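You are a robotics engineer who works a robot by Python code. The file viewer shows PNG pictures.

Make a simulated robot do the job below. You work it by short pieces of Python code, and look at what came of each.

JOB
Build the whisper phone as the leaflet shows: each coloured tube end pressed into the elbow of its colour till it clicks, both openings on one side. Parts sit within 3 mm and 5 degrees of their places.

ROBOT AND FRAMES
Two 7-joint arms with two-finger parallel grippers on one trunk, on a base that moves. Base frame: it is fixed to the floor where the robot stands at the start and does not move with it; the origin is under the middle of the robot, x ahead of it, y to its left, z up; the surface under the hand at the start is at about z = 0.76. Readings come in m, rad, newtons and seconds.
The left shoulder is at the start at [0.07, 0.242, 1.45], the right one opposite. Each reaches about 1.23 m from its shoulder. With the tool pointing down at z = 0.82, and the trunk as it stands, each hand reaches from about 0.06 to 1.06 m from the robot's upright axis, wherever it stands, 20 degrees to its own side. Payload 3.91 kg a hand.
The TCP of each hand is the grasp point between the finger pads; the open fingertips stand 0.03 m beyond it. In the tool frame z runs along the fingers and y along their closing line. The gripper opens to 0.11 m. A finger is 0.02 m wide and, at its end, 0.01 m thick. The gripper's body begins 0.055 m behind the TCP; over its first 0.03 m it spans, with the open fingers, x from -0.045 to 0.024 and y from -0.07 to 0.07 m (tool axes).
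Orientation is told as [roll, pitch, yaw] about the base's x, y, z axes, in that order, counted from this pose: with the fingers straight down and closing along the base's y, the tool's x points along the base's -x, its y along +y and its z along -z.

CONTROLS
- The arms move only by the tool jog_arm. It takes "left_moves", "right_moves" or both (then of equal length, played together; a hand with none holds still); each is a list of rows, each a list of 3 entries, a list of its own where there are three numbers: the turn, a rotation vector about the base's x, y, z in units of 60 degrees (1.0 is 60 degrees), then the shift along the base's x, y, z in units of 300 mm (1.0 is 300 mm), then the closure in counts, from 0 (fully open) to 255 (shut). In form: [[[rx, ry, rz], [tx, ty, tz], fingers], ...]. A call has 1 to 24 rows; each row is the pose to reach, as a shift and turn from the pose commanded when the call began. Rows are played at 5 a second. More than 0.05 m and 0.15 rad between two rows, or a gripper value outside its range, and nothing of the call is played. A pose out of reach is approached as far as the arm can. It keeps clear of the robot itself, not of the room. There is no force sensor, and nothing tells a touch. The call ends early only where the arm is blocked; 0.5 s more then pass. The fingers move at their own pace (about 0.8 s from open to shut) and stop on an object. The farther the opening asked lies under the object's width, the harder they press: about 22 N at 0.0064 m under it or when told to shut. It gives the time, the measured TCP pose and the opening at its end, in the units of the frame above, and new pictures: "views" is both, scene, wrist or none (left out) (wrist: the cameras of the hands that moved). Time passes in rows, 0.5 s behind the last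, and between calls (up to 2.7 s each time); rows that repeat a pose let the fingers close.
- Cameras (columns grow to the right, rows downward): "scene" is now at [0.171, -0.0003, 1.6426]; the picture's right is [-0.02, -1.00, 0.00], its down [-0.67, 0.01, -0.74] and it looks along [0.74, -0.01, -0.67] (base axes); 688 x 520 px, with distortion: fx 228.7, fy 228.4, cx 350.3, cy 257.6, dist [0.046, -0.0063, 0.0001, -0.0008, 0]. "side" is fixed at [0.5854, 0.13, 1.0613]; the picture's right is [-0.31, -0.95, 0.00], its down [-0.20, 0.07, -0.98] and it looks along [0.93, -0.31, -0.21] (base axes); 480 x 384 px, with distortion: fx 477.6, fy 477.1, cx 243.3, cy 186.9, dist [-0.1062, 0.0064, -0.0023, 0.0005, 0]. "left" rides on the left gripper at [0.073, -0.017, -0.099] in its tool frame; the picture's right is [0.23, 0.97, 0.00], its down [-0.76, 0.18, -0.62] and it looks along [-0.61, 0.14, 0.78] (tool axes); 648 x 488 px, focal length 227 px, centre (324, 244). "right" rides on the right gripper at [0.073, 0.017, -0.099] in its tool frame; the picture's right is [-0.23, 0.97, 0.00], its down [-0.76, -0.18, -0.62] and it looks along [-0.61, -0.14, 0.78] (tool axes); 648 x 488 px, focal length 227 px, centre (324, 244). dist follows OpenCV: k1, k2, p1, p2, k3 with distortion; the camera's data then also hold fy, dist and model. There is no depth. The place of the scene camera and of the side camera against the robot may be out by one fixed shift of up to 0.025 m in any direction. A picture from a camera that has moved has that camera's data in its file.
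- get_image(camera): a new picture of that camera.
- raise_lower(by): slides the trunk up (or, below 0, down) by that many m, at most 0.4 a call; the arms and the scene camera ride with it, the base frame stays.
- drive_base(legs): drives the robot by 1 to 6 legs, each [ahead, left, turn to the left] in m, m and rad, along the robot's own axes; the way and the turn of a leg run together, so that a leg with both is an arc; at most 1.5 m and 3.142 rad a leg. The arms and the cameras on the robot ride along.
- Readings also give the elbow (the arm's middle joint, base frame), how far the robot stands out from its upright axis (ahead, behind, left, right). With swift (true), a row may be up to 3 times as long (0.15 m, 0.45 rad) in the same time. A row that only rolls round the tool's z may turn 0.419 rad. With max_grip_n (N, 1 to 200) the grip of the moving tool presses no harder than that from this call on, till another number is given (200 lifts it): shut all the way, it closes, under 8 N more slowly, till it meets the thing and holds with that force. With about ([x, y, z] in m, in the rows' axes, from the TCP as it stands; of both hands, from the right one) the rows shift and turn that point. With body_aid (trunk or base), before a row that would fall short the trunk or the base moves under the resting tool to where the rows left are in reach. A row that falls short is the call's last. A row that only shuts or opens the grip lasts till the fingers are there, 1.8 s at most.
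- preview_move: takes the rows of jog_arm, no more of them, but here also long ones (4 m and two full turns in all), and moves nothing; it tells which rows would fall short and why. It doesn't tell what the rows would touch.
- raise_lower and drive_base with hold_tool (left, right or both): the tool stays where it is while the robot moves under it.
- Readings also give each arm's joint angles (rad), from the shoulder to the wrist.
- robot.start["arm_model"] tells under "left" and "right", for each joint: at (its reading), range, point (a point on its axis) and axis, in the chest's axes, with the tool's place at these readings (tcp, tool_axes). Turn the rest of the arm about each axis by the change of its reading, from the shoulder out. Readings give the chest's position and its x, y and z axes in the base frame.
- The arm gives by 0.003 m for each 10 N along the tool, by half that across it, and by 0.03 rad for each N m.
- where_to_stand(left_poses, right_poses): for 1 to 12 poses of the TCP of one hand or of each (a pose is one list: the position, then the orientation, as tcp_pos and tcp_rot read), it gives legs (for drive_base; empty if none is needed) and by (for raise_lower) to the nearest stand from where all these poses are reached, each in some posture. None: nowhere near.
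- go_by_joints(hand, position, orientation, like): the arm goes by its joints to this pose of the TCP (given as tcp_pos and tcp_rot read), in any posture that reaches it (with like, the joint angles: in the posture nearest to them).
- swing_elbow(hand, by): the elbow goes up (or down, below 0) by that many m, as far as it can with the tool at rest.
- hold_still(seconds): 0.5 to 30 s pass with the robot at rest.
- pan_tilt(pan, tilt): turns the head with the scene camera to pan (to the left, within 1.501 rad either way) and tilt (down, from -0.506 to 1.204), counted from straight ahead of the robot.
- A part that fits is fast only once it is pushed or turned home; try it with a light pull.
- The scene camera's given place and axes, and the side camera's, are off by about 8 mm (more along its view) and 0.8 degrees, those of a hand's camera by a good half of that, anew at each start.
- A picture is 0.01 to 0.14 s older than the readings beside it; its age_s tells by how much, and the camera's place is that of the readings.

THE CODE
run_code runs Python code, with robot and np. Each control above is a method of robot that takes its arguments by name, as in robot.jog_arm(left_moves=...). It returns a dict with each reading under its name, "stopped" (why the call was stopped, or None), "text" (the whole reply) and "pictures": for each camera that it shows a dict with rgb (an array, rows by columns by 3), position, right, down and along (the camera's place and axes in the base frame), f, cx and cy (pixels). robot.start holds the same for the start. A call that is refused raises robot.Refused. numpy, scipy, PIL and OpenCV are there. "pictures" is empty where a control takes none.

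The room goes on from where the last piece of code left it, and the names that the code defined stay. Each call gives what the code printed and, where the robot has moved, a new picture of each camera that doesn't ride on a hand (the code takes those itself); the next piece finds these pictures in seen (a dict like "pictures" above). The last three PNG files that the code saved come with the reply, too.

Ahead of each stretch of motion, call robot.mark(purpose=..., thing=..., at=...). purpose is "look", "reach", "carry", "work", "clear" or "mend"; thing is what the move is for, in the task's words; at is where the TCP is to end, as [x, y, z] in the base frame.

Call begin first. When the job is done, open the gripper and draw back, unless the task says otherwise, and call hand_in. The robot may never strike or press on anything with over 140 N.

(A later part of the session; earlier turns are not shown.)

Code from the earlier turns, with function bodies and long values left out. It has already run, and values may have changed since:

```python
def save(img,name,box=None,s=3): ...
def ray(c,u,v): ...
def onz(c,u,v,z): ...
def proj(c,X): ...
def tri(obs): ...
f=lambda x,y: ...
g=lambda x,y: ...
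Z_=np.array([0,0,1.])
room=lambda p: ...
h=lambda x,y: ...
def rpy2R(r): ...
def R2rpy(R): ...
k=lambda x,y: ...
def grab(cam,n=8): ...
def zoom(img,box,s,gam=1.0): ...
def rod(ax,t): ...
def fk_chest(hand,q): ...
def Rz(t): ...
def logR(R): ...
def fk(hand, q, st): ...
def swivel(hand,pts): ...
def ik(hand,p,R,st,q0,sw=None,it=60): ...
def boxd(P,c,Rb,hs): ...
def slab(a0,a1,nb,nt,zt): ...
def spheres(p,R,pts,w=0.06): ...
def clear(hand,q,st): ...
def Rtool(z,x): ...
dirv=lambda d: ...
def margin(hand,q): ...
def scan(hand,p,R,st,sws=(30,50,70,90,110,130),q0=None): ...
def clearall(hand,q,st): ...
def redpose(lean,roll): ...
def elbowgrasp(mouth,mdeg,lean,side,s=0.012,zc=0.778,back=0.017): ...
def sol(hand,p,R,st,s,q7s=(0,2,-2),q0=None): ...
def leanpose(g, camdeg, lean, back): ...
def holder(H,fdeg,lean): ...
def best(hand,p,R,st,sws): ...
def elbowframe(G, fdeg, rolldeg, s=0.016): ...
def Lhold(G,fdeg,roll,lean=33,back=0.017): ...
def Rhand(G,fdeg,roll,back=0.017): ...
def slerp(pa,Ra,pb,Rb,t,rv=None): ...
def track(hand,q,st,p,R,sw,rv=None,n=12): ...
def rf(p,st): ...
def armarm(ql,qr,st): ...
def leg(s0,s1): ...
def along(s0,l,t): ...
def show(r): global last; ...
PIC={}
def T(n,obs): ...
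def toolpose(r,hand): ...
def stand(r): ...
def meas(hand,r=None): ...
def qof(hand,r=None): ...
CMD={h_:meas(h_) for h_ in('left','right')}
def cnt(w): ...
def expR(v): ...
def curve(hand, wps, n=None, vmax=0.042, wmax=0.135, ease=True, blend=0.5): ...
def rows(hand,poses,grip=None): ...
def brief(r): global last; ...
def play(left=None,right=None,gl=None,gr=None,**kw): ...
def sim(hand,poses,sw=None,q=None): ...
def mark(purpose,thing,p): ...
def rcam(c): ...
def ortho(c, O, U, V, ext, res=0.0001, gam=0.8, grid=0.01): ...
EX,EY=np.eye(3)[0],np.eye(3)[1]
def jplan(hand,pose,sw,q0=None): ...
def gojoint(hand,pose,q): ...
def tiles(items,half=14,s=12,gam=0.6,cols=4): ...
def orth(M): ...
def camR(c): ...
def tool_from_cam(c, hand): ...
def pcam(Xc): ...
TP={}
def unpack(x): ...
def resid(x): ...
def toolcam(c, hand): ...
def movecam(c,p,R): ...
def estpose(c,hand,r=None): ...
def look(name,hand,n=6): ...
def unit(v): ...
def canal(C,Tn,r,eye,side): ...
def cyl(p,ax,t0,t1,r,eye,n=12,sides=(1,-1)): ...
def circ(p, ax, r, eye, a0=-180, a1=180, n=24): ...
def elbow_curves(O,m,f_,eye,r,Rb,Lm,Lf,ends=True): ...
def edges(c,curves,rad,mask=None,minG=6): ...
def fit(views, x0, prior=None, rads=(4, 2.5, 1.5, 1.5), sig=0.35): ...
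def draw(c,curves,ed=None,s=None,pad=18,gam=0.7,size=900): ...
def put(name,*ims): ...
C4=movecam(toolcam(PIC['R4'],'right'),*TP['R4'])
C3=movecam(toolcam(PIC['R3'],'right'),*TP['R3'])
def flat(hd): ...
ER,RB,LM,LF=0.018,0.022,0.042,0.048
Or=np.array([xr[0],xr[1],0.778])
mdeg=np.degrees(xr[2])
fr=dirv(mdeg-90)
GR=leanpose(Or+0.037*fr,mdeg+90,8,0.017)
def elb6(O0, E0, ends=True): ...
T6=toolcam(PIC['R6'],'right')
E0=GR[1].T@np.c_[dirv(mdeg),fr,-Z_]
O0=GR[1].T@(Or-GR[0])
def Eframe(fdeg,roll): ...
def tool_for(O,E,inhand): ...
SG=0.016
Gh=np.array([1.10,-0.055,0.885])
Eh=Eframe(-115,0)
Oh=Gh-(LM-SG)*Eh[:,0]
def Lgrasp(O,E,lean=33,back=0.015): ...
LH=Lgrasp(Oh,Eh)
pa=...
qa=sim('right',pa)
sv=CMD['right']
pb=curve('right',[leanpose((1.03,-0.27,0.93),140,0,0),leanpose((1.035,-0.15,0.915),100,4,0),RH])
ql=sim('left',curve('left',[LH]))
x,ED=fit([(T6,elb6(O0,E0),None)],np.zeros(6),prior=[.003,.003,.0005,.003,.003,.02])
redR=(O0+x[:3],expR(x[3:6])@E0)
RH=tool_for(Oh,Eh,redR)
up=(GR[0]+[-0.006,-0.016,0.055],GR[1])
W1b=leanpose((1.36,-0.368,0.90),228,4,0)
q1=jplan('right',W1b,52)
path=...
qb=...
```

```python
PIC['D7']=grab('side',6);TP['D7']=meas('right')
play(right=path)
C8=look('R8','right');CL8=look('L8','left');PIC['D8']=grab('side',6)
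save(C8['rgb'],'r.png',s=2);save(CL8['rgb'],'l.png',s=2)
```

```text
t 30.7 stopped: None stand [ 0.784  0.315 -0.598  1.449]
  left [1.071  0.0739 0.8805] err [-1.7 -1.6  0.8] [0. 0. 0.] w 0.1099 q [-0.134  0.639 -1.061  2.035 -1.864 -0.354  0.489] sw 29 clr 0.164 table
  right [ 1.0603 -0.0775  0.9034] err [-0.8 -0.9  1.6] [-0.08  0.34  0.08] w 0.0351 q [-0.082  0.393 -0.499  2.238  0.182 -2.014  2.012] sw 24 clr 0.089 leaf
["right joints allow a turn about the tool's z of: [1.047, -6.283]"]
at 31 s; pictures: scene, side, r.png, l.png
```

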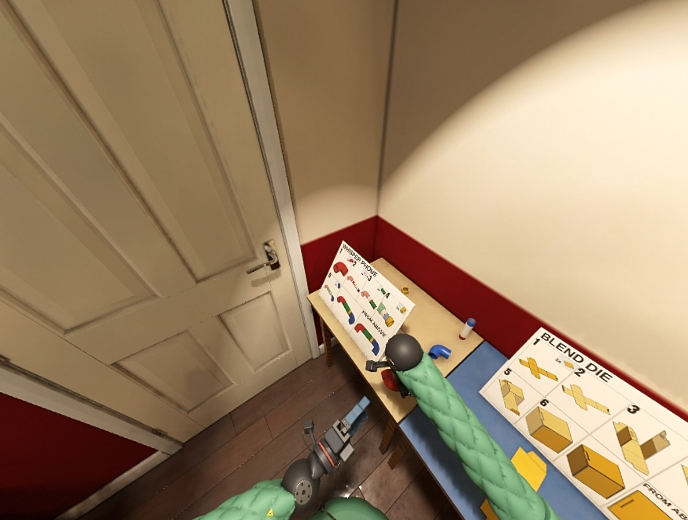

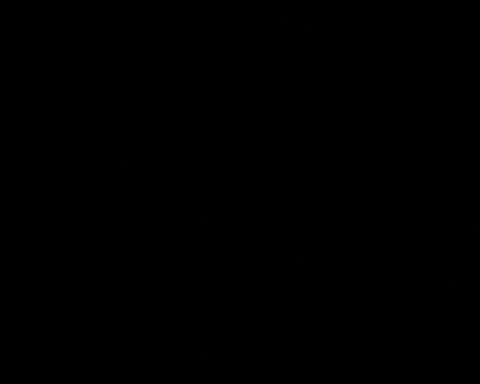

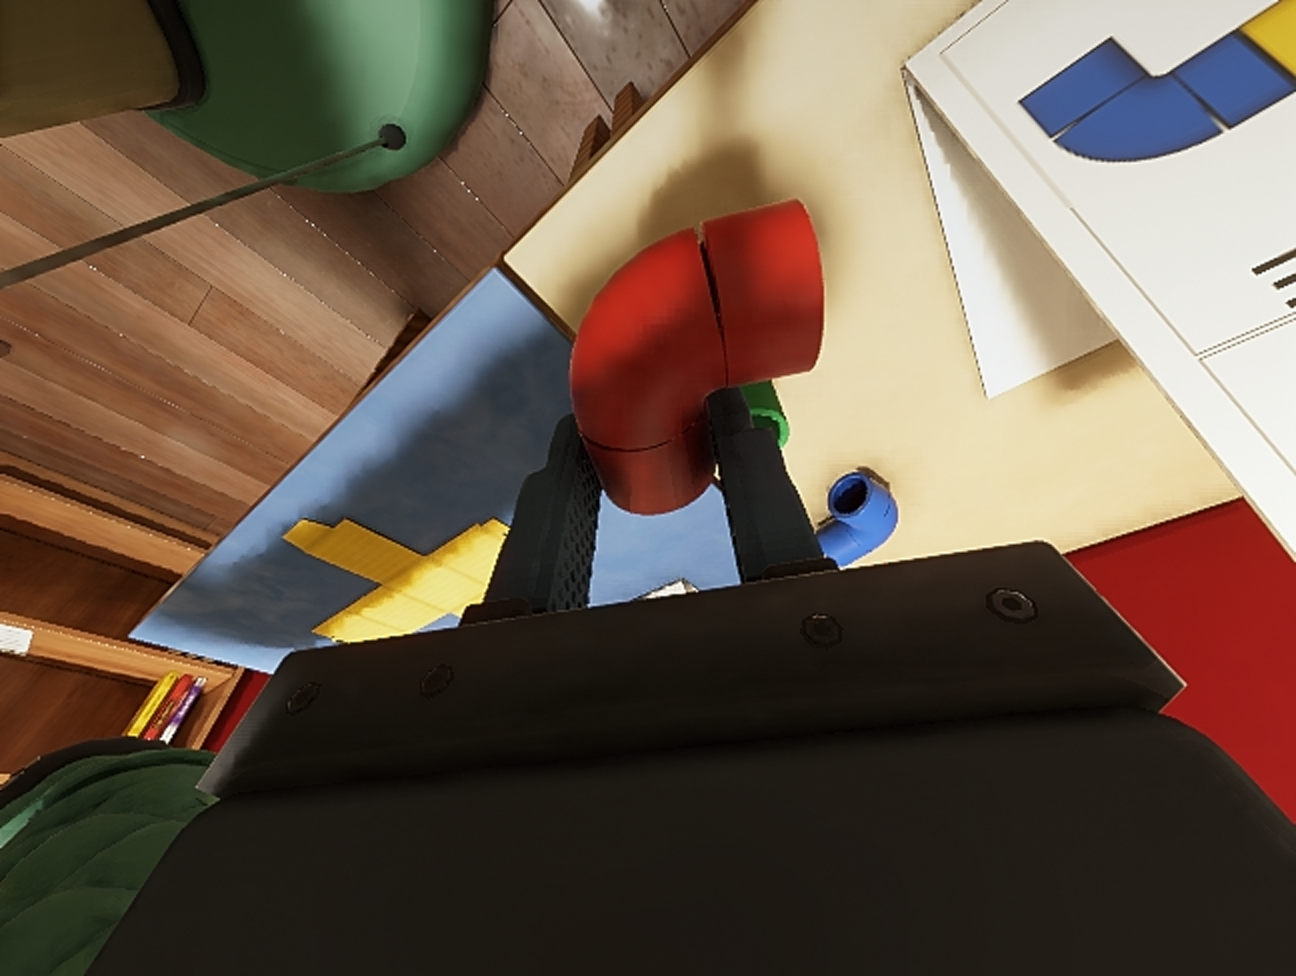

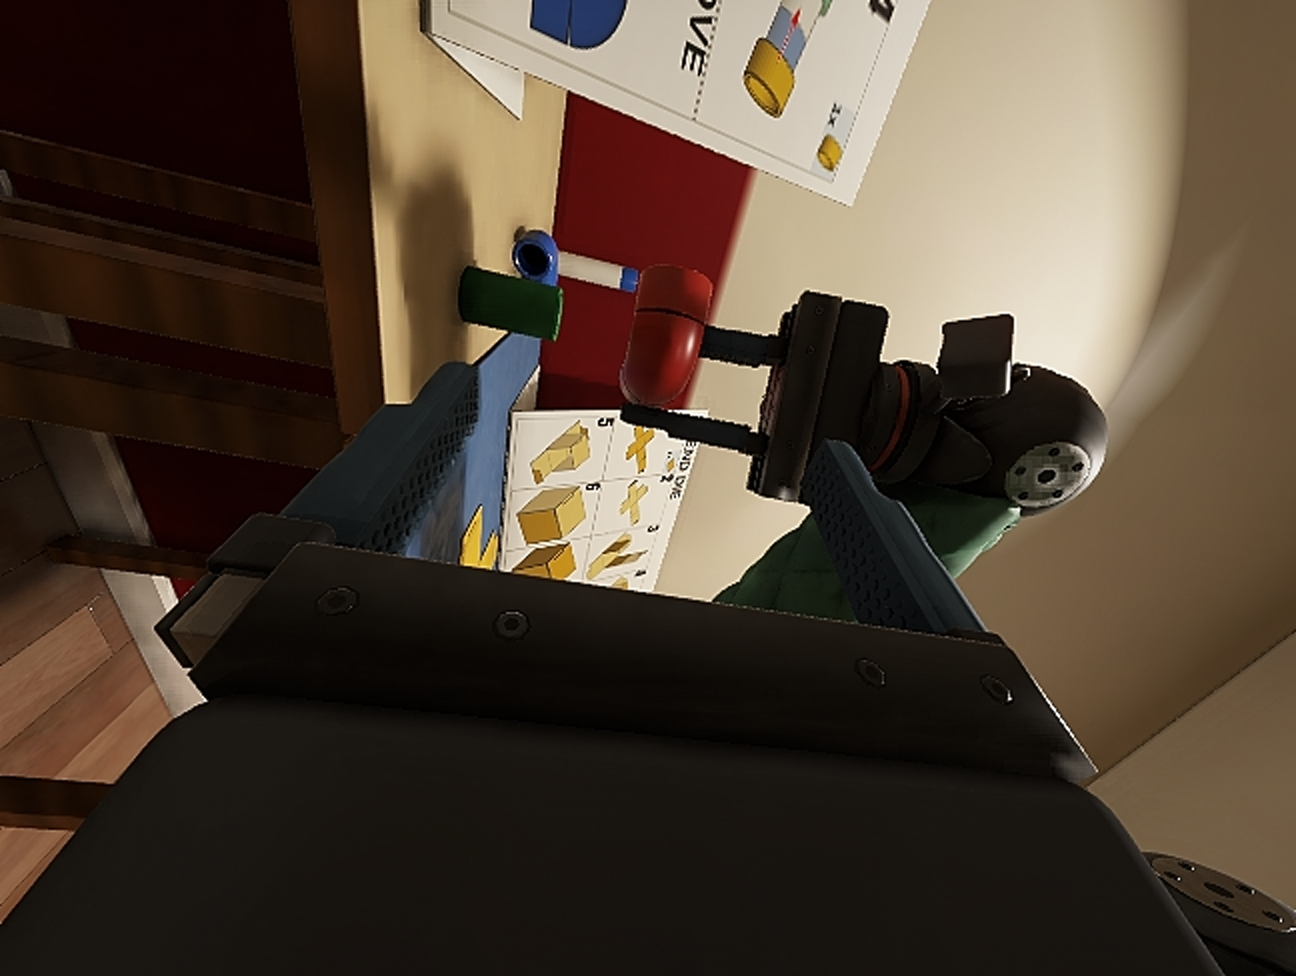

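```python
u=unit(np.array([0,-0.221+0.073,1.024-0.767]))
imo=ortho(C8,np.array([1.225,-0.073,0.767])+0.065*u,-EX,u,0.05,res=1.25e-4)
T8=toolcam(PIC['R8'],'right')
x,ED=fit([(T8,elb6(*redR),None)],np.zeros(6),prior=[.003,.003,.001,.01,.01,.02])
redR2=(redR[0]+x[:3],expR(x[3:6])@redR[1])
p8,R8=TP['R8'];Ow,Ew=p8+R8@redR2[0],R8@redR2[1];print('from right',Ow,Oh,np.degrees(logR(Ew@Eh.T)))
def elbL(O0,E0):
    def fn(x,eye):
        E=expR(x[3:6])@E0;O=O0+x[:3];m,f_=E[:,0],E[:,1]
        a=np.linspace(0.05,1.15,14)[:,None];C=O+RB*(m+f_)-RB*(np.sin(a)*m+np.cos(a)*f_);Tn=-np.cos(a)*m+np.sin(a)*f_
        return [canal(C,Tn,ER,eye,s) for s in(1,-1)]+cyl(O,m,RB+.002,LM-.002,ER,eye,8)+circ(O+LM*m,m,ER,eye,-70,70,12)
    return fn
xl,EDl=fit([(CL8,elbL(Ow,Ew),None)],np.zeros(6),prior=[.004,.004,.004,.01,.01,.01])
put('o.png',imo,draw(CL8,elbL(Ow,Ew)(xl,CL8['position']),EDl[0],size=700))
print(TP['L8'][0],CMD['left'][0],np.degrees(logR(TP['L8'][1]@CMD['left'][1].T)))
```

```text
fit n 86 rms px 0.3 x(mm) [-3.600e-01 -9.000e-02  1.000e-02  1.069e+01  7.190e+00  2.080e+00] sd [0.07 0.06 0.19 4.72 5.62 2.13]
from right [ 1.0754811  -0.0443667   0.88706323] [ 1.076436   -0.04401193  0.885     ] [ 0.56637254  0.64447301 -0.12261657]
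fit n 62 rms px 0.41 x(mm) [-0.69  7.01  0.6   5.27  9.76 -4.97] sd [0.12 0.87 0.16 9.47 4.93 9.12]
[1.07157426 0.07444858 0.88005079] [1.07267156 0.07546484 0.8797    ] [-0.0878353  -0.05475831 -0.0089413 ]
at 31 s; pictures: o.png
```

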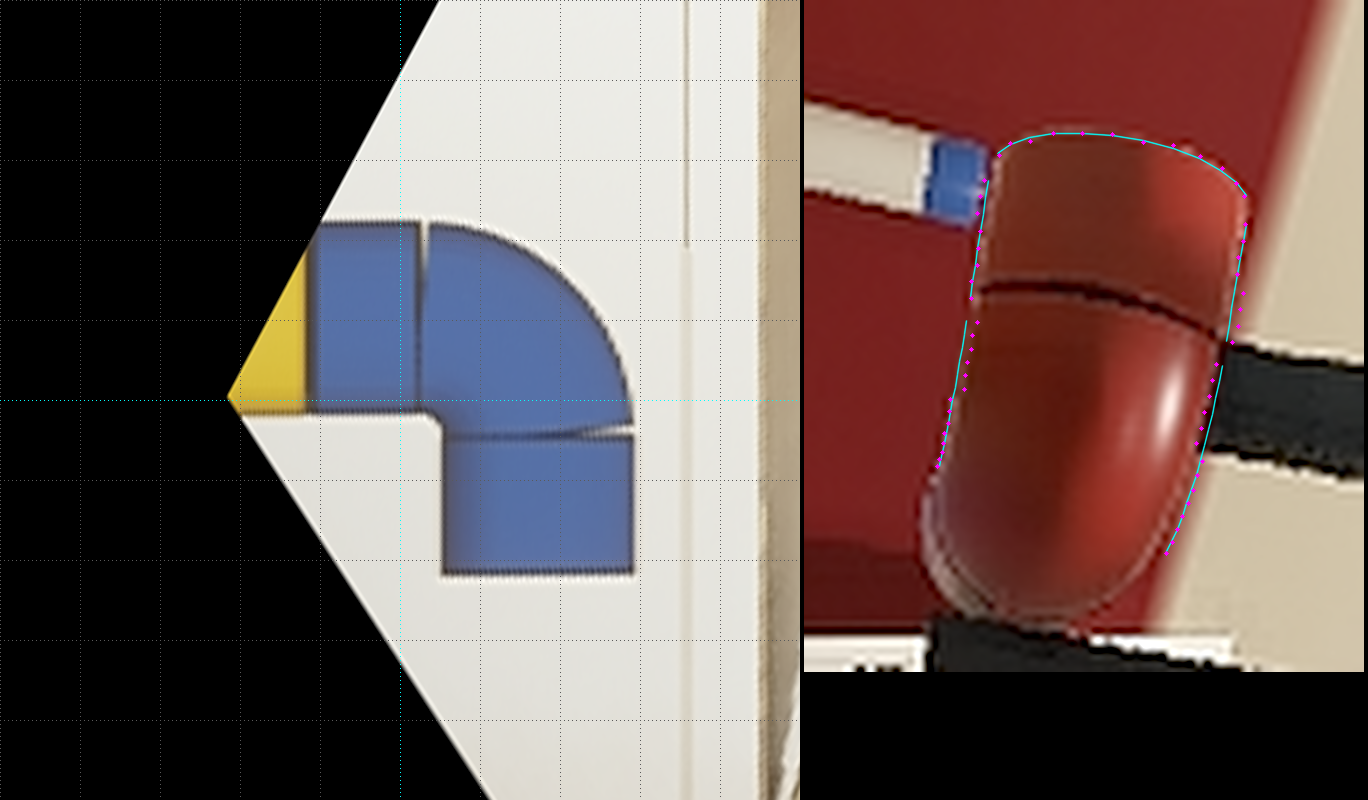

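```python
xl,EDl=fit([(CL8,elbL(Ow,Ew),None)],np.zeros(6),prior=[.003,.0001,.003,.003,.003,.003])
Oe=Ow+np.array([xl[0],0,xl[2]])*0.6
LH=Lgrasp(Oe,orth(Ew+Eh),33,0.016)
dl=CMD['left'][0]-TP['L8'][0];LHc=(LH[0]+dl*0.5,LH[1]);print(LHc[0],dl)
path=curve('left',[(LHc[0]-0.05*LHc[1][:,2],LHc[1]),LHc],vmax=0.022,blend=0.4);sim('left',path)
pv=robot.preview_move(left_moves=rows('left',path,cnt(0.058)));print(pv['text'])
if pv['text'].startswith('every row'):
    mark('reach','red elbow (left hand takes its socket leg)',LHc[0])
    play(left=path,gl=cnt(0.058))
    C9=look('R9','right');CL9=look('L9','left');save(C9['rgb'],'r.png',s=2);save(CL9['rgb'],'l.png',s=2)
```

```text
fit n 62 rms px 0.44 x(mm) [-0.94  0.01  0.97  0.27  0.83  0.18] sd [0.11 0.1  0.1  2.98 2.73 2.97]
[ 1.09680682 -0.03902495  0.88737584] [ 0.0010973   0.00101626 -0.00035079]
sim 7 rows; clr 0.074 table margin 0.49 arm-arm 0.02 sw 18 [-0.11  0.4  -0.91  1.92 -1.64 -0.13  0.23]
every row is in reach
t 33.1 stopped: None stand [ 0.784  0.315 -0.598  1.449]
  left [ 1.0967 -0.0394  0.8852] err [-0.1 -0.4 -2.2] [-0.03 -0.17  0.05] w 0.0578 q [-0.112  0.401 -0.911  1.929 -1.66  -0.127  0.243] sw 17 clr 0.077 table
  right [ 1.0602 -0.078   0.9029] err [-0.9 -1.3  1.1] [-0.06  0.26  0.26] w 0.0351 q [-0.082  0.393 -0.499  2.236  0.182 -2.014  2.011] sw 24 clr 0.088 leaf
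["left joints allow a turn about the tool's z of: [4.363, -6.283]"]
at 33 s; pictures: scene, side, r.png, l.png
```

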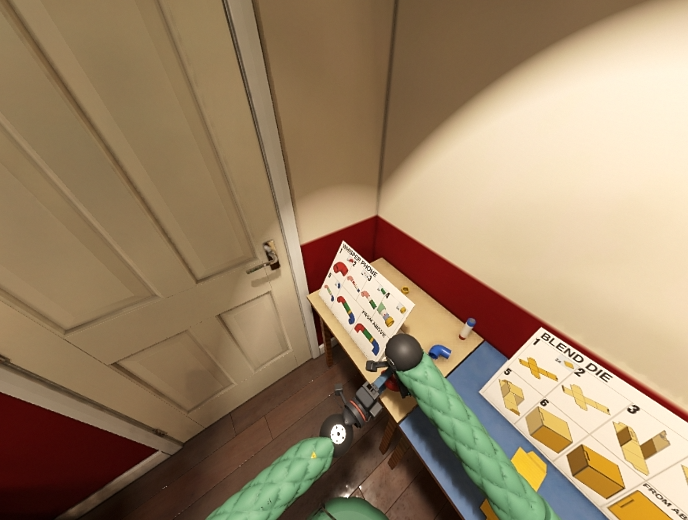

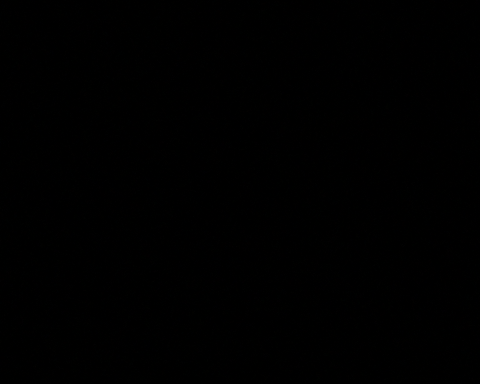

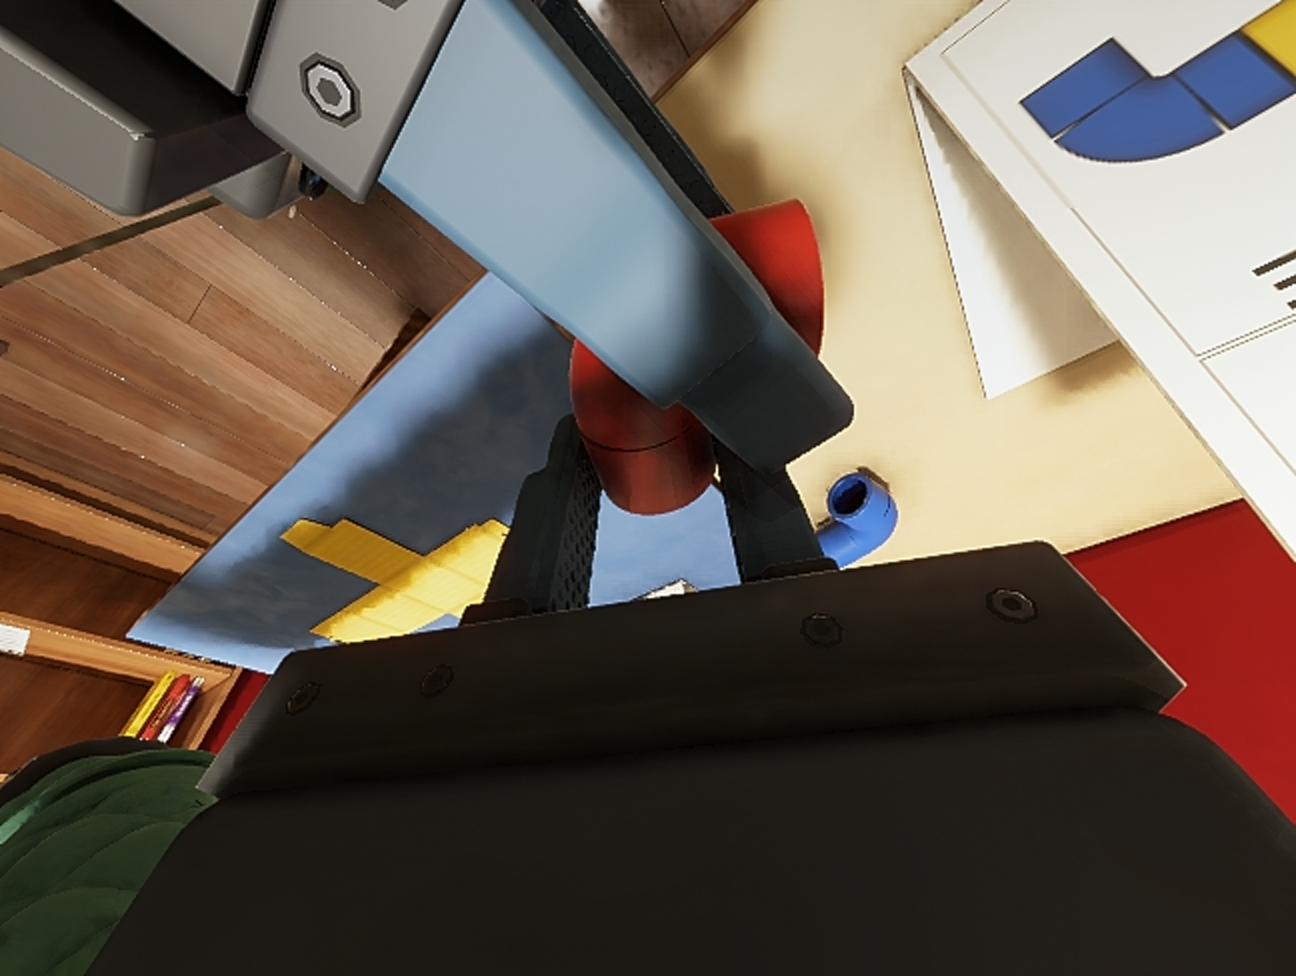

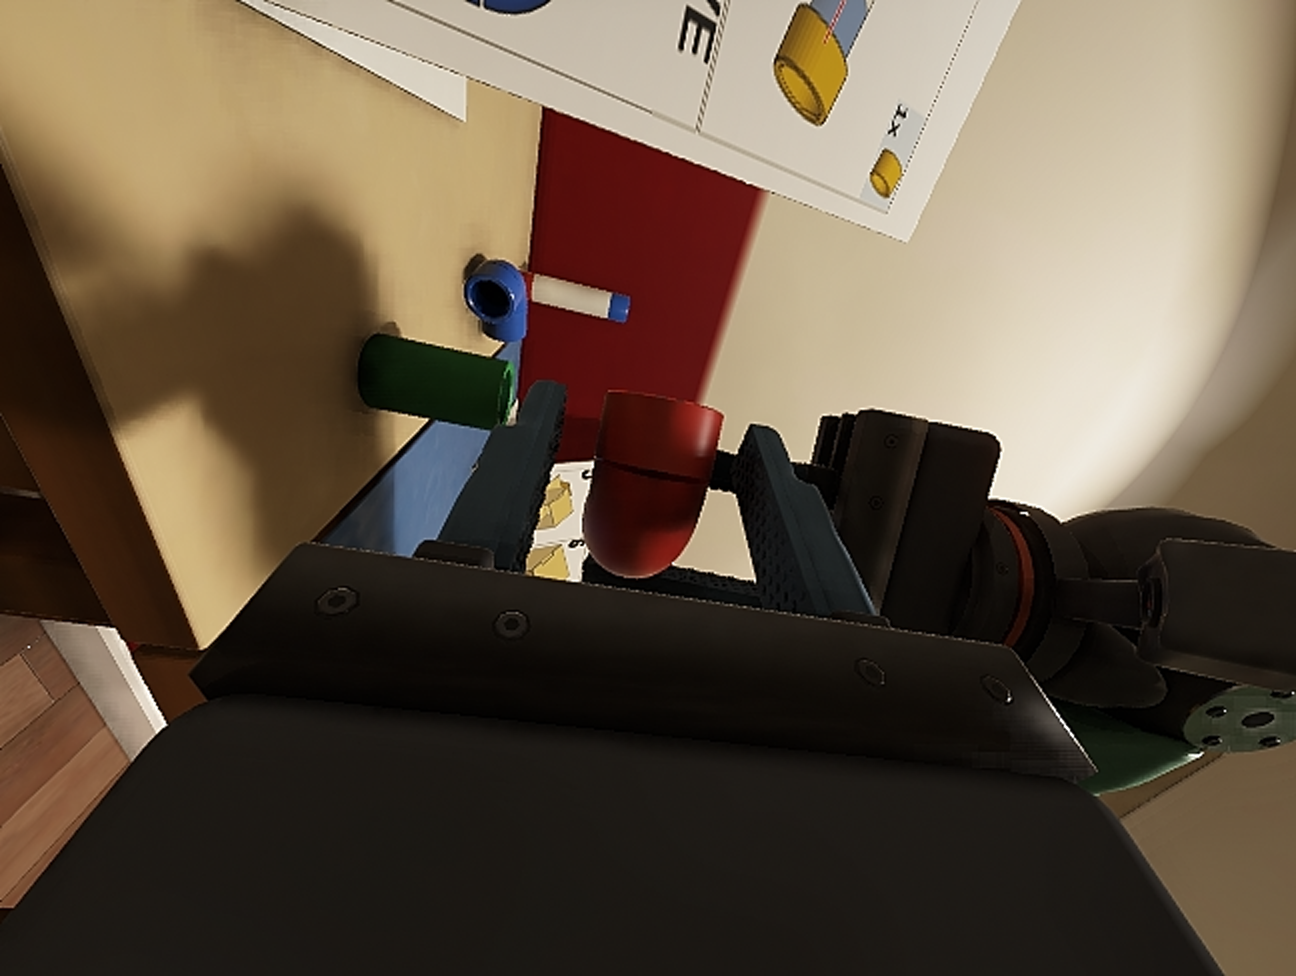

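```python
TL9=toolcam(PIC['L9'],'left');pl,Rl=TP['L9'];pr,Rr=TP['R9']
O0=Rl.T@(pr+Rr@redR2[0]-pl);E0=Rl.T@Rr@redR2[1];print(O0,np.round(E0,3));print('G in tool',O0+(LM-SG)*E0[:,0])
def elbL(O0,E0):
    def fn(x,eye):
        E=expR(x[3:6])@E0;O=O0+x[:3];m,f_=E[:,0],E[:,1]
        return cyl(O,m,RB+.001,LM-.001,ER,eye,12)+circ(O+LM*m,m,ER,eye,-70,70,14)
    return fn
xl,EDl=fit([(TL9,elbL(O0,E0),None)],np.zeros(6),prior=[.003,.003,.002,.01,.01,.01])
put('o.png',draw(TL9,elbL(O0,E0)(xl,TL9['position']),EDl[0],size=900,pad=35))
print('G in tool',O0+xl[:3]+(LM-SG)*E0[:,0])
```

```text
[-0.02263412  0.00060516  0.00198637] [[ 0.839 -0.544 -0.007]
 [-0.009 -0.003 -1.   ]
 [ 0.544  0.839 -0.007]]
G in tool [-0.0008138   0.00035978  0.01612191]
fit n 44 rms px 0.22 x(mm) [-0.82  0.05  0.15  0.3  -0.59 -0.47] sd [0.18 0.17 0.43 8.77 8.22 6.7 ]
G in tool [-0.00163804  0.00041364  0.0162741 ]
at 33 s; pictures: o.png
```

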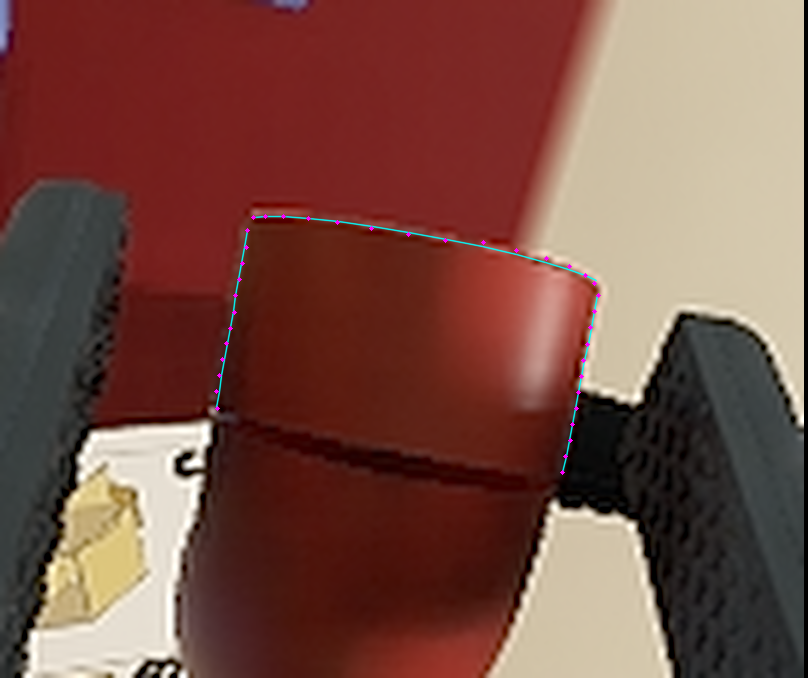

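```python
pn=(CMD['left'][0]-0.0013*CMD['left'][1][:,0]+0.0003*CMD['left'][1][:,1],CMD['left'][1])
play(left=[pn,pn],gl=[cnt(0.05),255])
CL10=look('L10','left')
C2=movecam(toolcam(PIC['R2'],'right'),*TP['R2'])
def standing(arcs):
    def fn(x,eye):
        p=np.array([x[0],x[1],0.760]);return cyl(p,Z_,0.003,x[3]-0.003,x[2],eye,14)+circ(p+x[3]*Z_,Z_,x[2],eye,100,260,14)+circ(p,Z_,x[2],eye,-60,60,10)
    return fn
fn=standing(0)
xt,E1=fit([(C3,fn,None),(CL10,fn,None)],[1.0716,-0.453,0.014,0.12],prior=[.005,.005,.002,.005])
xg,E2=fit([(C2,fn,None),(CL10,fn,None)],[1.0668,-0.1525,0.018,0.06],prior=[.005,.005,.002,.005])
xy,E3=fit([(C4,fn,None),(C3,fn,None)],[1.3774,-0.4353,0.018,0.016],prior=[.005,.005,.002,.005])
put('o.png',draw(C3,fn(xt,C3['position']),E1[0],size=500),draw(C2,fn(xg,C2['position']),E2[0],size=450),draw(C4,fn(xy,C4['position']),E3[0],size=450))
put('o2.png',draw(CL10,fn(xt,CL10['position']),E1[1],size=600),draw(CL10,fn(xg,CL10['position']),E2[1],size=600))
```

```text
t 34.3 stopped: None stand [ 0.784  0.315 -0.598  1.449]
  left [ 1.094  -0.0396  0.8879] err [-1.5 -0.4  0.2] [-0.07  0.11 -0.01] w 0.0353 q [-0.124  0.394 -0.897  1.932 -1.641 -0.115  0.216] sw 16 clr 0.078 table
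  right [ 1.0603 -0.0777  0.9029] err [-0.8 -1.   1.1] [-0.05  0.14  0.28] w 0.0351 q [-0.082  0.391 -0.499  2.236  0.182 -2.014  2.011] sw 24 clr 0.089 leaf
["left joints allow a turn about the tool's z of: [4.363, -6.283]"]
fit n 104 rms px 0.32 x(mm) [1071.93 -452.52   13.31  119.95] sd [0.04 0.15 0.04 0.22]
fit n 105 rms px 0.26 x(mm) [1066.97 -152.91   17.86   61.69] sd [0.05 0.08 0.04 0.14]
fit n 103 rms px 0.41 x(mm) [1380.08 -436.38   18.49    7.78] sd [0.19 0.06 0.06 0.47]
at 34 s; pictures: scene, side, o.png, o2.png
```

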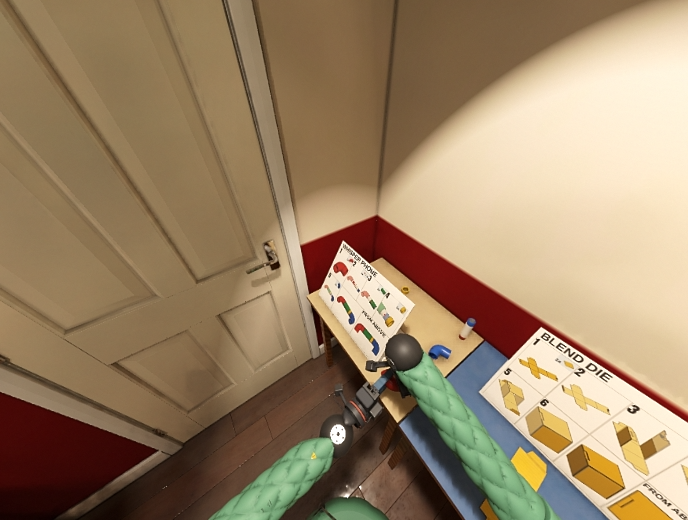

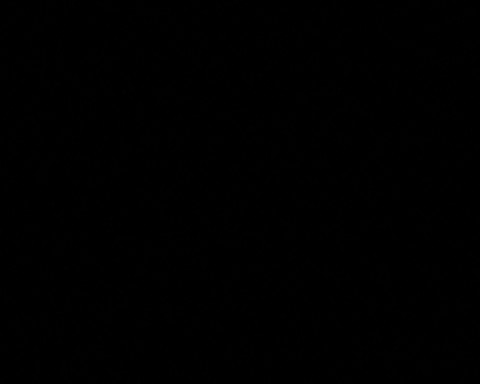

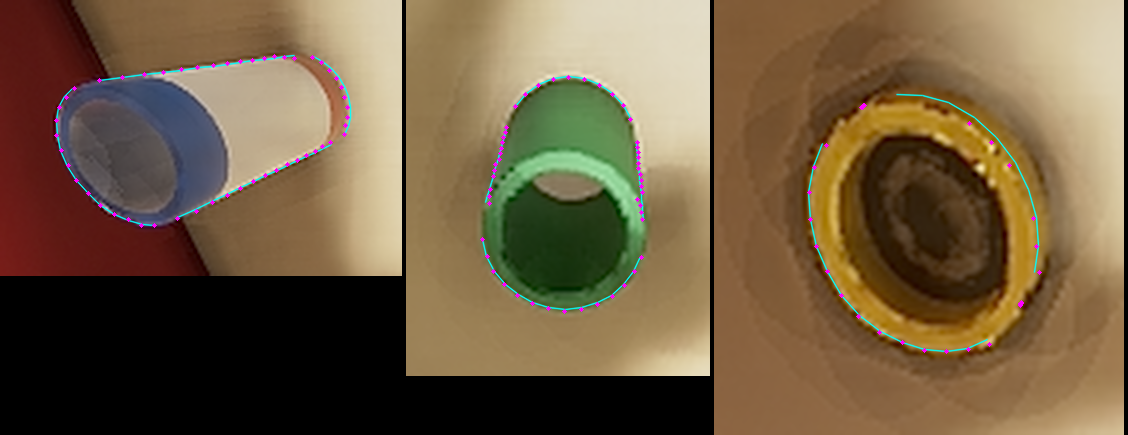

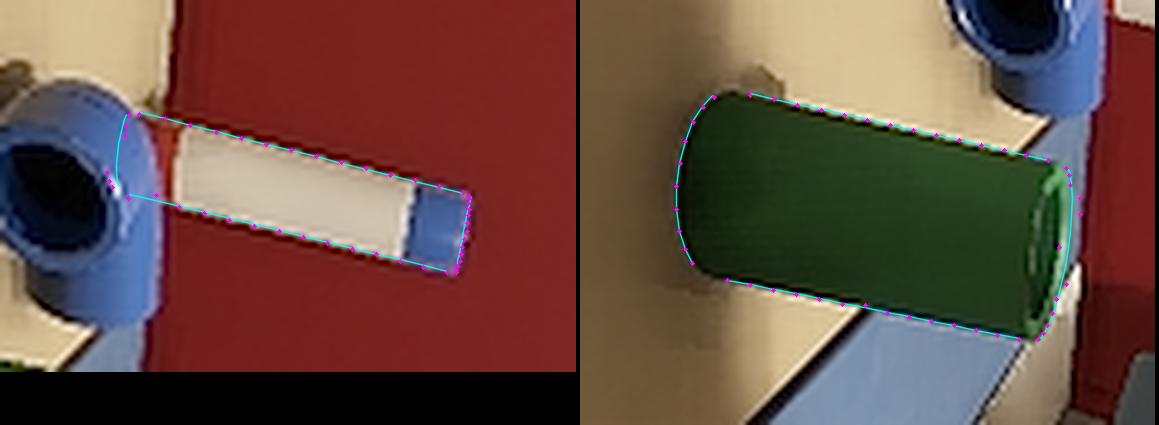

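```python
TL10=toolcam(PIC['L10'],'left')
O0n=O0+xl[:3]+[0.0013,-0.0003,0]
x,ED=fit([(TL10,elbL(O0n,E0),None)],np.zeros(6),prior=[.003,.003,.001,.01,.01,.01])
redL=(O0n+x[:3],expR(x[3:6])@E0);print('mouth in left tool',redL[0]+LM*redL[1][:,0])
MOUTH=np.array([1.115,-0.055,0.88]);EH=Eframe(-80,90)
LHOLD=tool_for(MOUTH-LM*Z_,EH,redL);print(LHOLD)
TR,TLEN=0.01335,0.120
GT=leanpose((1.0719,-0.4527,0.848),90,12,0)
p0,R0_=CMD['right'];fh=Eh[:,1]
pr_=curve('right',[(p0+0.05*fh+[0,0,0.02],R0_),leanpose((1.06,-0.30,0.905),85,11,0),leanpose((1.0719,-0.39,0.858),90,12,0),GT],vmax=0.03,blend=0.5)
pl_=curve('left',[LHOLD],wmax=0.14)
print(len(pr_),len(pl_))
N=max(len(pr_),len(pl_)+3)
pr_=[CMD['right']]+curve('right',[(p0+0.05*fh+[0,0,0.02],R0_),leanpose((1.06,-0.30,0.905),85,11,0),leanpose((1.0719,-0.39,0.858),90,12,0),GT],n=N,blend=0.5)
pl_=[CMD['left']]*(N+1-len(pl_))+pl_
def sim2(pl_,pr_):
    st=stand(last);ql,qr=qof('left'),qof('right')
    for (a,b) in zip(pl_,pr_):
        ql,e1=ik('left',*a,st,ql);qr,e2=ik('right',*b,st,qr)
        cl,cr=clear('left',ql,st),clear('right',qr,st)
        print(np.round(b[0],3),'L',round(cl[0],3),cl[1],round(margin('left',ql),2),round(e1,3),'R',round(cr[0],3),cr[1],round(margin('right',qr),2),round(e2,3),'aa',armarm(ql,qr,st))
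    print(np.round(ql,2),np.round(qr,2))
sim2(pl_,pr_)
print(robot.preview_move(left_moves=rows('left',pl_),right_moves=rows('right',pr_,cnt(0.058)))['text'])
```

```text
fit n 44 rms px 0.3 x(mm) [ 1.16 -0.5  -1.35 -0.96  3.38  1.54] sd [0.17 0.16 0.42 8.79 8.29 6.73]
mouth in left tool [ 0.01432463 -0.00045757  0.02350601]
(array([ 1.11267813, -0.04319971,  0.85523513]), array([[-0.09884591, -0.98522858,  0.13983611],
       [ 0.53179101, -0.17107476, -0.82941651],
       [ 0.84108728, -0.00762084,  0.54084574]]))
15 14
[ 1.061 -0.077  0.902] L 0.074 table 0.59 0.0 R 0.083 leaf 0.0 0.0 aa 0.016
[ 1.057 -0.086  0.906] L 0.074 table 0.59 0.0 R 0.081 leaf 0.0 0.0 aa 0.023
[ 1.049 -0.105  0.913] L 0.074 table 0.59 0.0 R 0.078 leaf 0.0 0.0 aa 0.037
[ 1.047 -0.13   0.916] L 0.074 table 0.59 0.0 R 0.068 leaf 0.02 0.0 aa 0.054
[ 1.046 -0.155  0.917] L 0.071 table 0.6 0.0 R 0.06 leaf 0.04 0.0 aa 0.074
[ 1.047 -0.18   0.916] L 0.066 table 0.62 0.0 R 0.053 leaf 0.06 0.0 aa 0.096
[ 1.049 -0.205  0.914] L 0.06 table 0.64 0.0 R 0.048 leaf 0.09 0.0 aa 0.117
[ 1.052 -0.23   0.912] L 0.055 table 0.67 0.0 R 0.047 leaf 0.13 0.0 aa 0.14
[ 1.055 -0.255  0.909] L 0.05 table 0.7 0.0 R 0.051 leaf 0.16 0.0 aa 0.162
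[ 1.058 -0.279  0.904] L 0.046 table 0.7 0.0 R 0.061 leaf 0.2 0.0 aa 0.183
[ 1.061 -0.303  0.898] L 0.042 table 0.63 0.0 R 0.074 leaf 0.24 0.0 aa 0.203
[ 1.064 -0.327  0.889] L 0.039 table 0.56 0.0 R 0.077 leaf 0.28 0.0 aa 0.223
[ 1.066 -0.35   0.879] L 0.036 table 0.49 0.0 R 0.085 leaf 0.32 0.0 aa 0.241
[ 1.069 -0.373  0.87 ] L 0.034 table 0.42 0.0 R 0.082 blend 0.35 0.0 aa 0.26
[ 1.07  -0.396  0.861] L 0.032 table 0.36 0.0 R 0.076 blend 0.39 0.0 aa 0.279
[ 1.072 -0.42   0.853] L 0.031 table 0.29 0.0 R 0.058 blend 0.42 0.0 aa 0.299
[ 1.072 -0.442  0.85 ] L 0.023 table 0.24 0.0 R 0.043 wall 0.44 0.0 aa 0.318
[ 1.072 -0.453  0.848] L 0.019 table 0.21 0.0 R 0.031 wall 0.45 0.0 aa 0.328
[ 0.06  0.36 -1.1   1.55 -2.65 -0.9  -0.3 ] [ 0.15  0.71 -0.34  1.71  0.52 -1.56  1.31]
every row is in reach
at 34 s; pictures: scene, side
```

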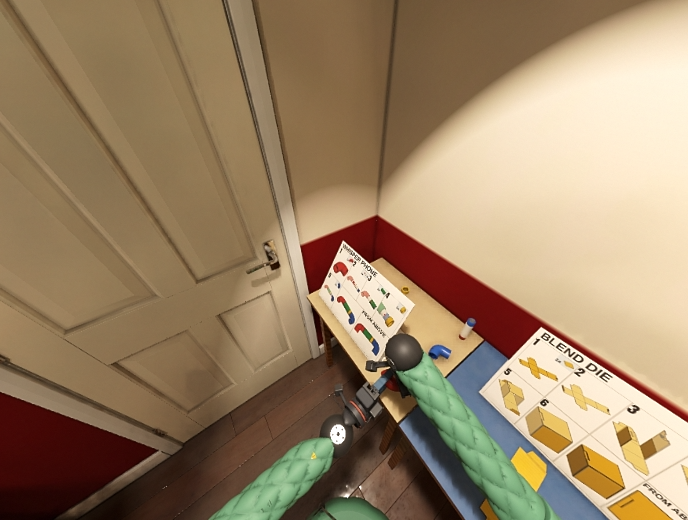

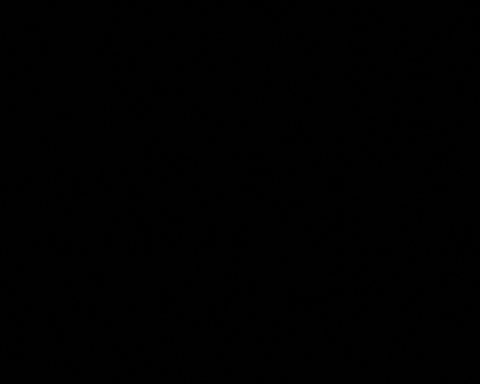

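```python
MOUTH=np.array([1.115,-0.055,0.885]);LHOLD=tool_for(MOUTH-LM*Z_,EH,redL)
pl_=curve('left',[LHOLD],wmax=0.14);pl_=[CMD['left']]*(len(pr_)-len(pl_))+pl_
mark('reach','tube',GT[0])
play(left=pl_,right=pr_,gr=cnt(0.058))
C11=look('R11','right');CL11=look('L11','left');PIC['D11']=grab('side',8)
save(C11['rgb'],'r.png',s=2);save(CL11['rgb'],'l.png',s=2)
```

```text
t 39.2 stopped: None stand [ 0.785  0.31  -0.598  1.449]
  left [ 1.1136 -0.0438  0.8604] err [ 0.9 -0.6  0.2] [ 0.07 -0.13 -0.11] w 0.0353 q [ 0.127  0.396 -1.194  1.581 -2.532 -0.93  -0.394] sw 33 clr 0.024 table
  right [ 1.0736 -0.4522  0.8463] err [ 1.7  0.5 -1.7] [-0.15  0.   -0.08] w 0.0581 q [ 0.141  0.716 -0.33   1.731  0.513 -1.559  1.325] sw 53 clr 0.031 wall
["left joints allow a turn about the tool's z of: [2.793, -3.665]", "right joints allow a turn about the tool's z of: [2.618, -4.712]"]
at 39 s; pictures: scene, side, r.png, l.png
```

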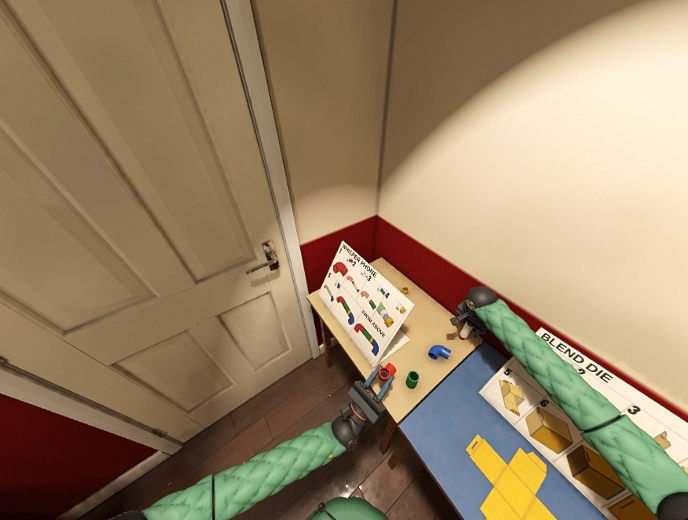

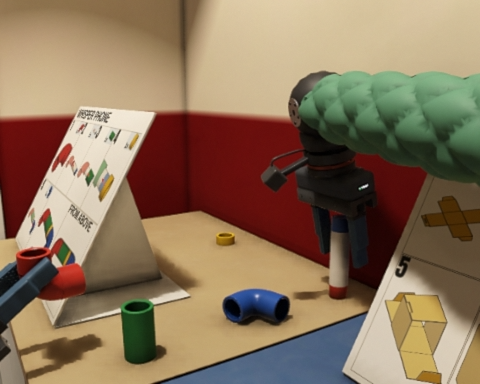

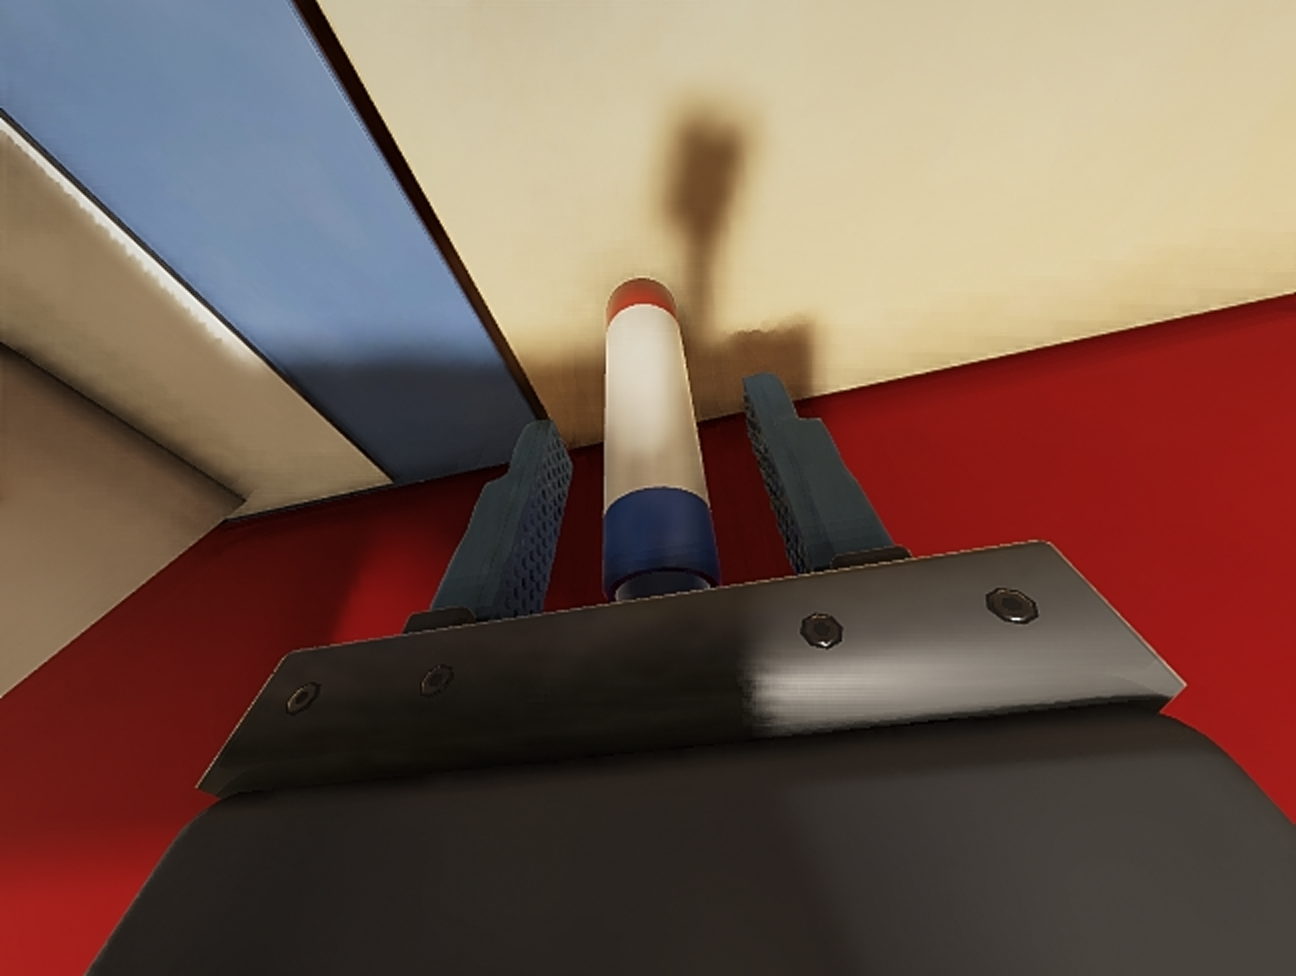

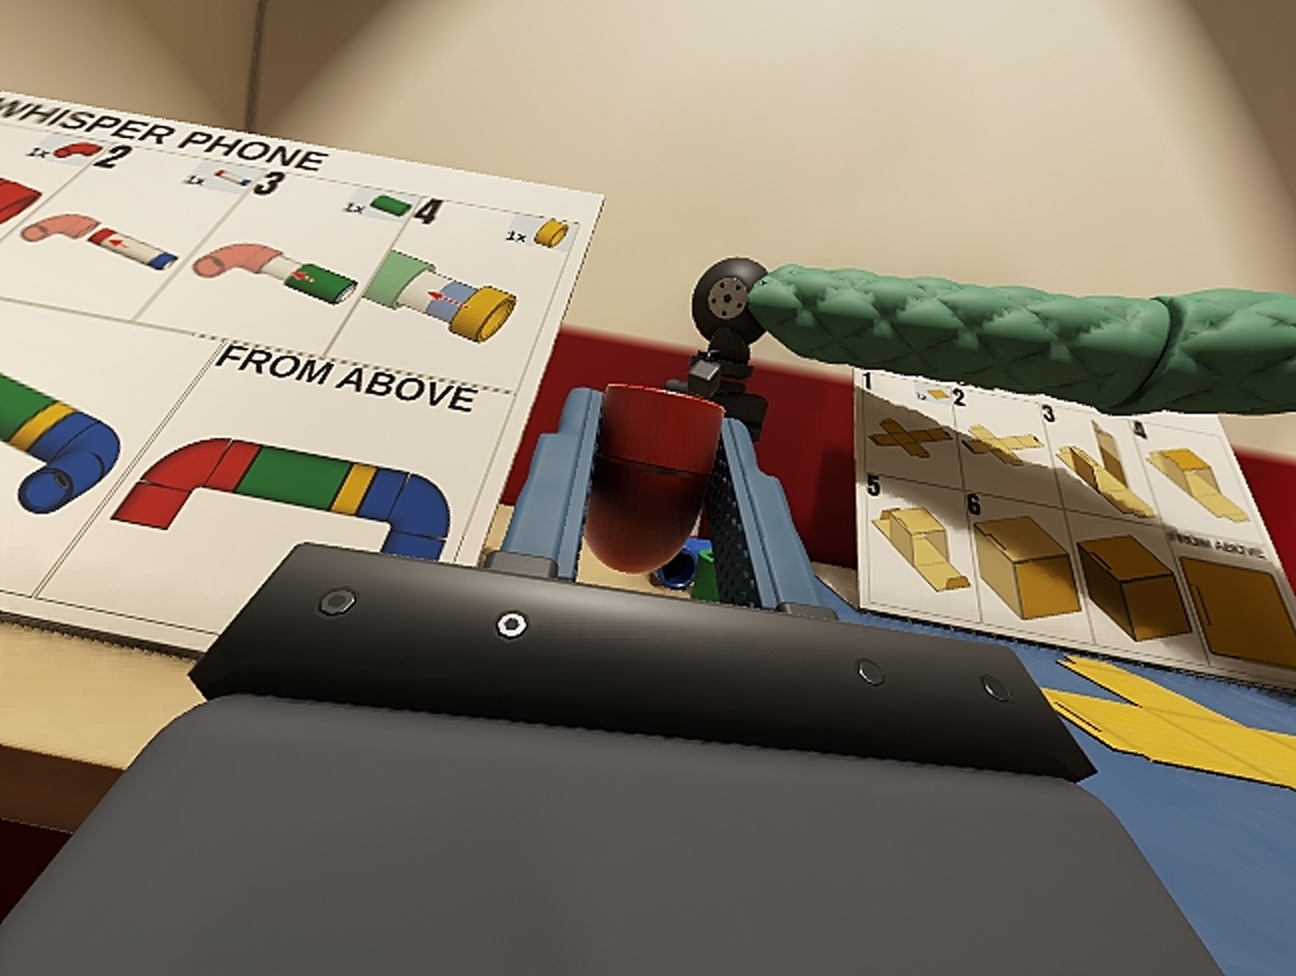

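```python
def tubefn(B0,ax0,t0=0.003,t1=0.115,rings=(0,1,2),free=False):
    e1=unit(np.cross(ax0,[0,1.,0.01]));e2=np.cross(ax0,e1)
    def fn(x,eye):
        B=B0+x[:3];ax=unit(ax0+x[3]*e1+x[4]*e2);r=TR+(x[5] if free else 0);c1=0.02+(x[6] if free else BAND-0.02)
        S=cyl(B,ax,t0,t1,r,eye,24)
        for i in rings: S+=circ(B+(0,c1,TLEN-c1,TLEN)[i]*ax,ax,r,eye,-60,60,14)
        return S
    fn.pose=lambda x:(B0+x[:3],unit(ax0+x[3]*e1+x[4]*e2))
    return fn
BAND=0.02
T11=toolcam(PIC['R11'],'right');p,R=TP['R11']
B0=R.T@(np.array([1.0719,-0.4527,0.76])-p);ax0=R.T@Z_;print(B0,ax0)
fn=tubefn(B0,ax0,t1=0.112,free=True)
x,ED=fit([(T11,fn,None)],np.zeros(7),prior=[.003,.003,.001,.004,.004,.0005,.003],rads=(5,3,2,1.5))
B,ax=fn.pose(x);print(B,ax,'axis at tool z=0',B-ax*B[2]/ax[2])
TL11=toolcam(PIC['L11'],'left');f2=elbL(*redL)
x2,ED2=fit([(TL11,f2,None)],np.zeros(6),prior=[.003,.003,.001,.03,.03,.03])
put('o.png',draw(T11,fn(x,T11['position']),ED[0],size=900),draw(TL11,f2(x2,TL11['position']),ED2[0],size=800,pad=25))
```

```text
[ 0.01765642 -0.00182245  0.08480081] [-2.10105863e-01 -4.48832782e-04 -9.77678539e-01]
fit n 96 rms px 0.16 x(mm) [ 0.53  2.1   1.32  4.48 -3.57  0.24 -1.07] sd [0.25 0.09 0.63 2.84 0.92 0.08 0.17]
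[0.01818324 0.00027505 0.08611626] [-0.20572745  0.00312751 -0.97860433] axis at tool z=0 [7.94156476e-05 5.50268261e-04 0.00000000e+00]
fit n 44 rms px 0.23 x(mm) [ 0.94 -0.56 -0.92 -2.2   6.38  3.51] sd [ 0.16  0.17  0.47 25.44 11.09 16.71]
at 39 s; pictures: o.png
```

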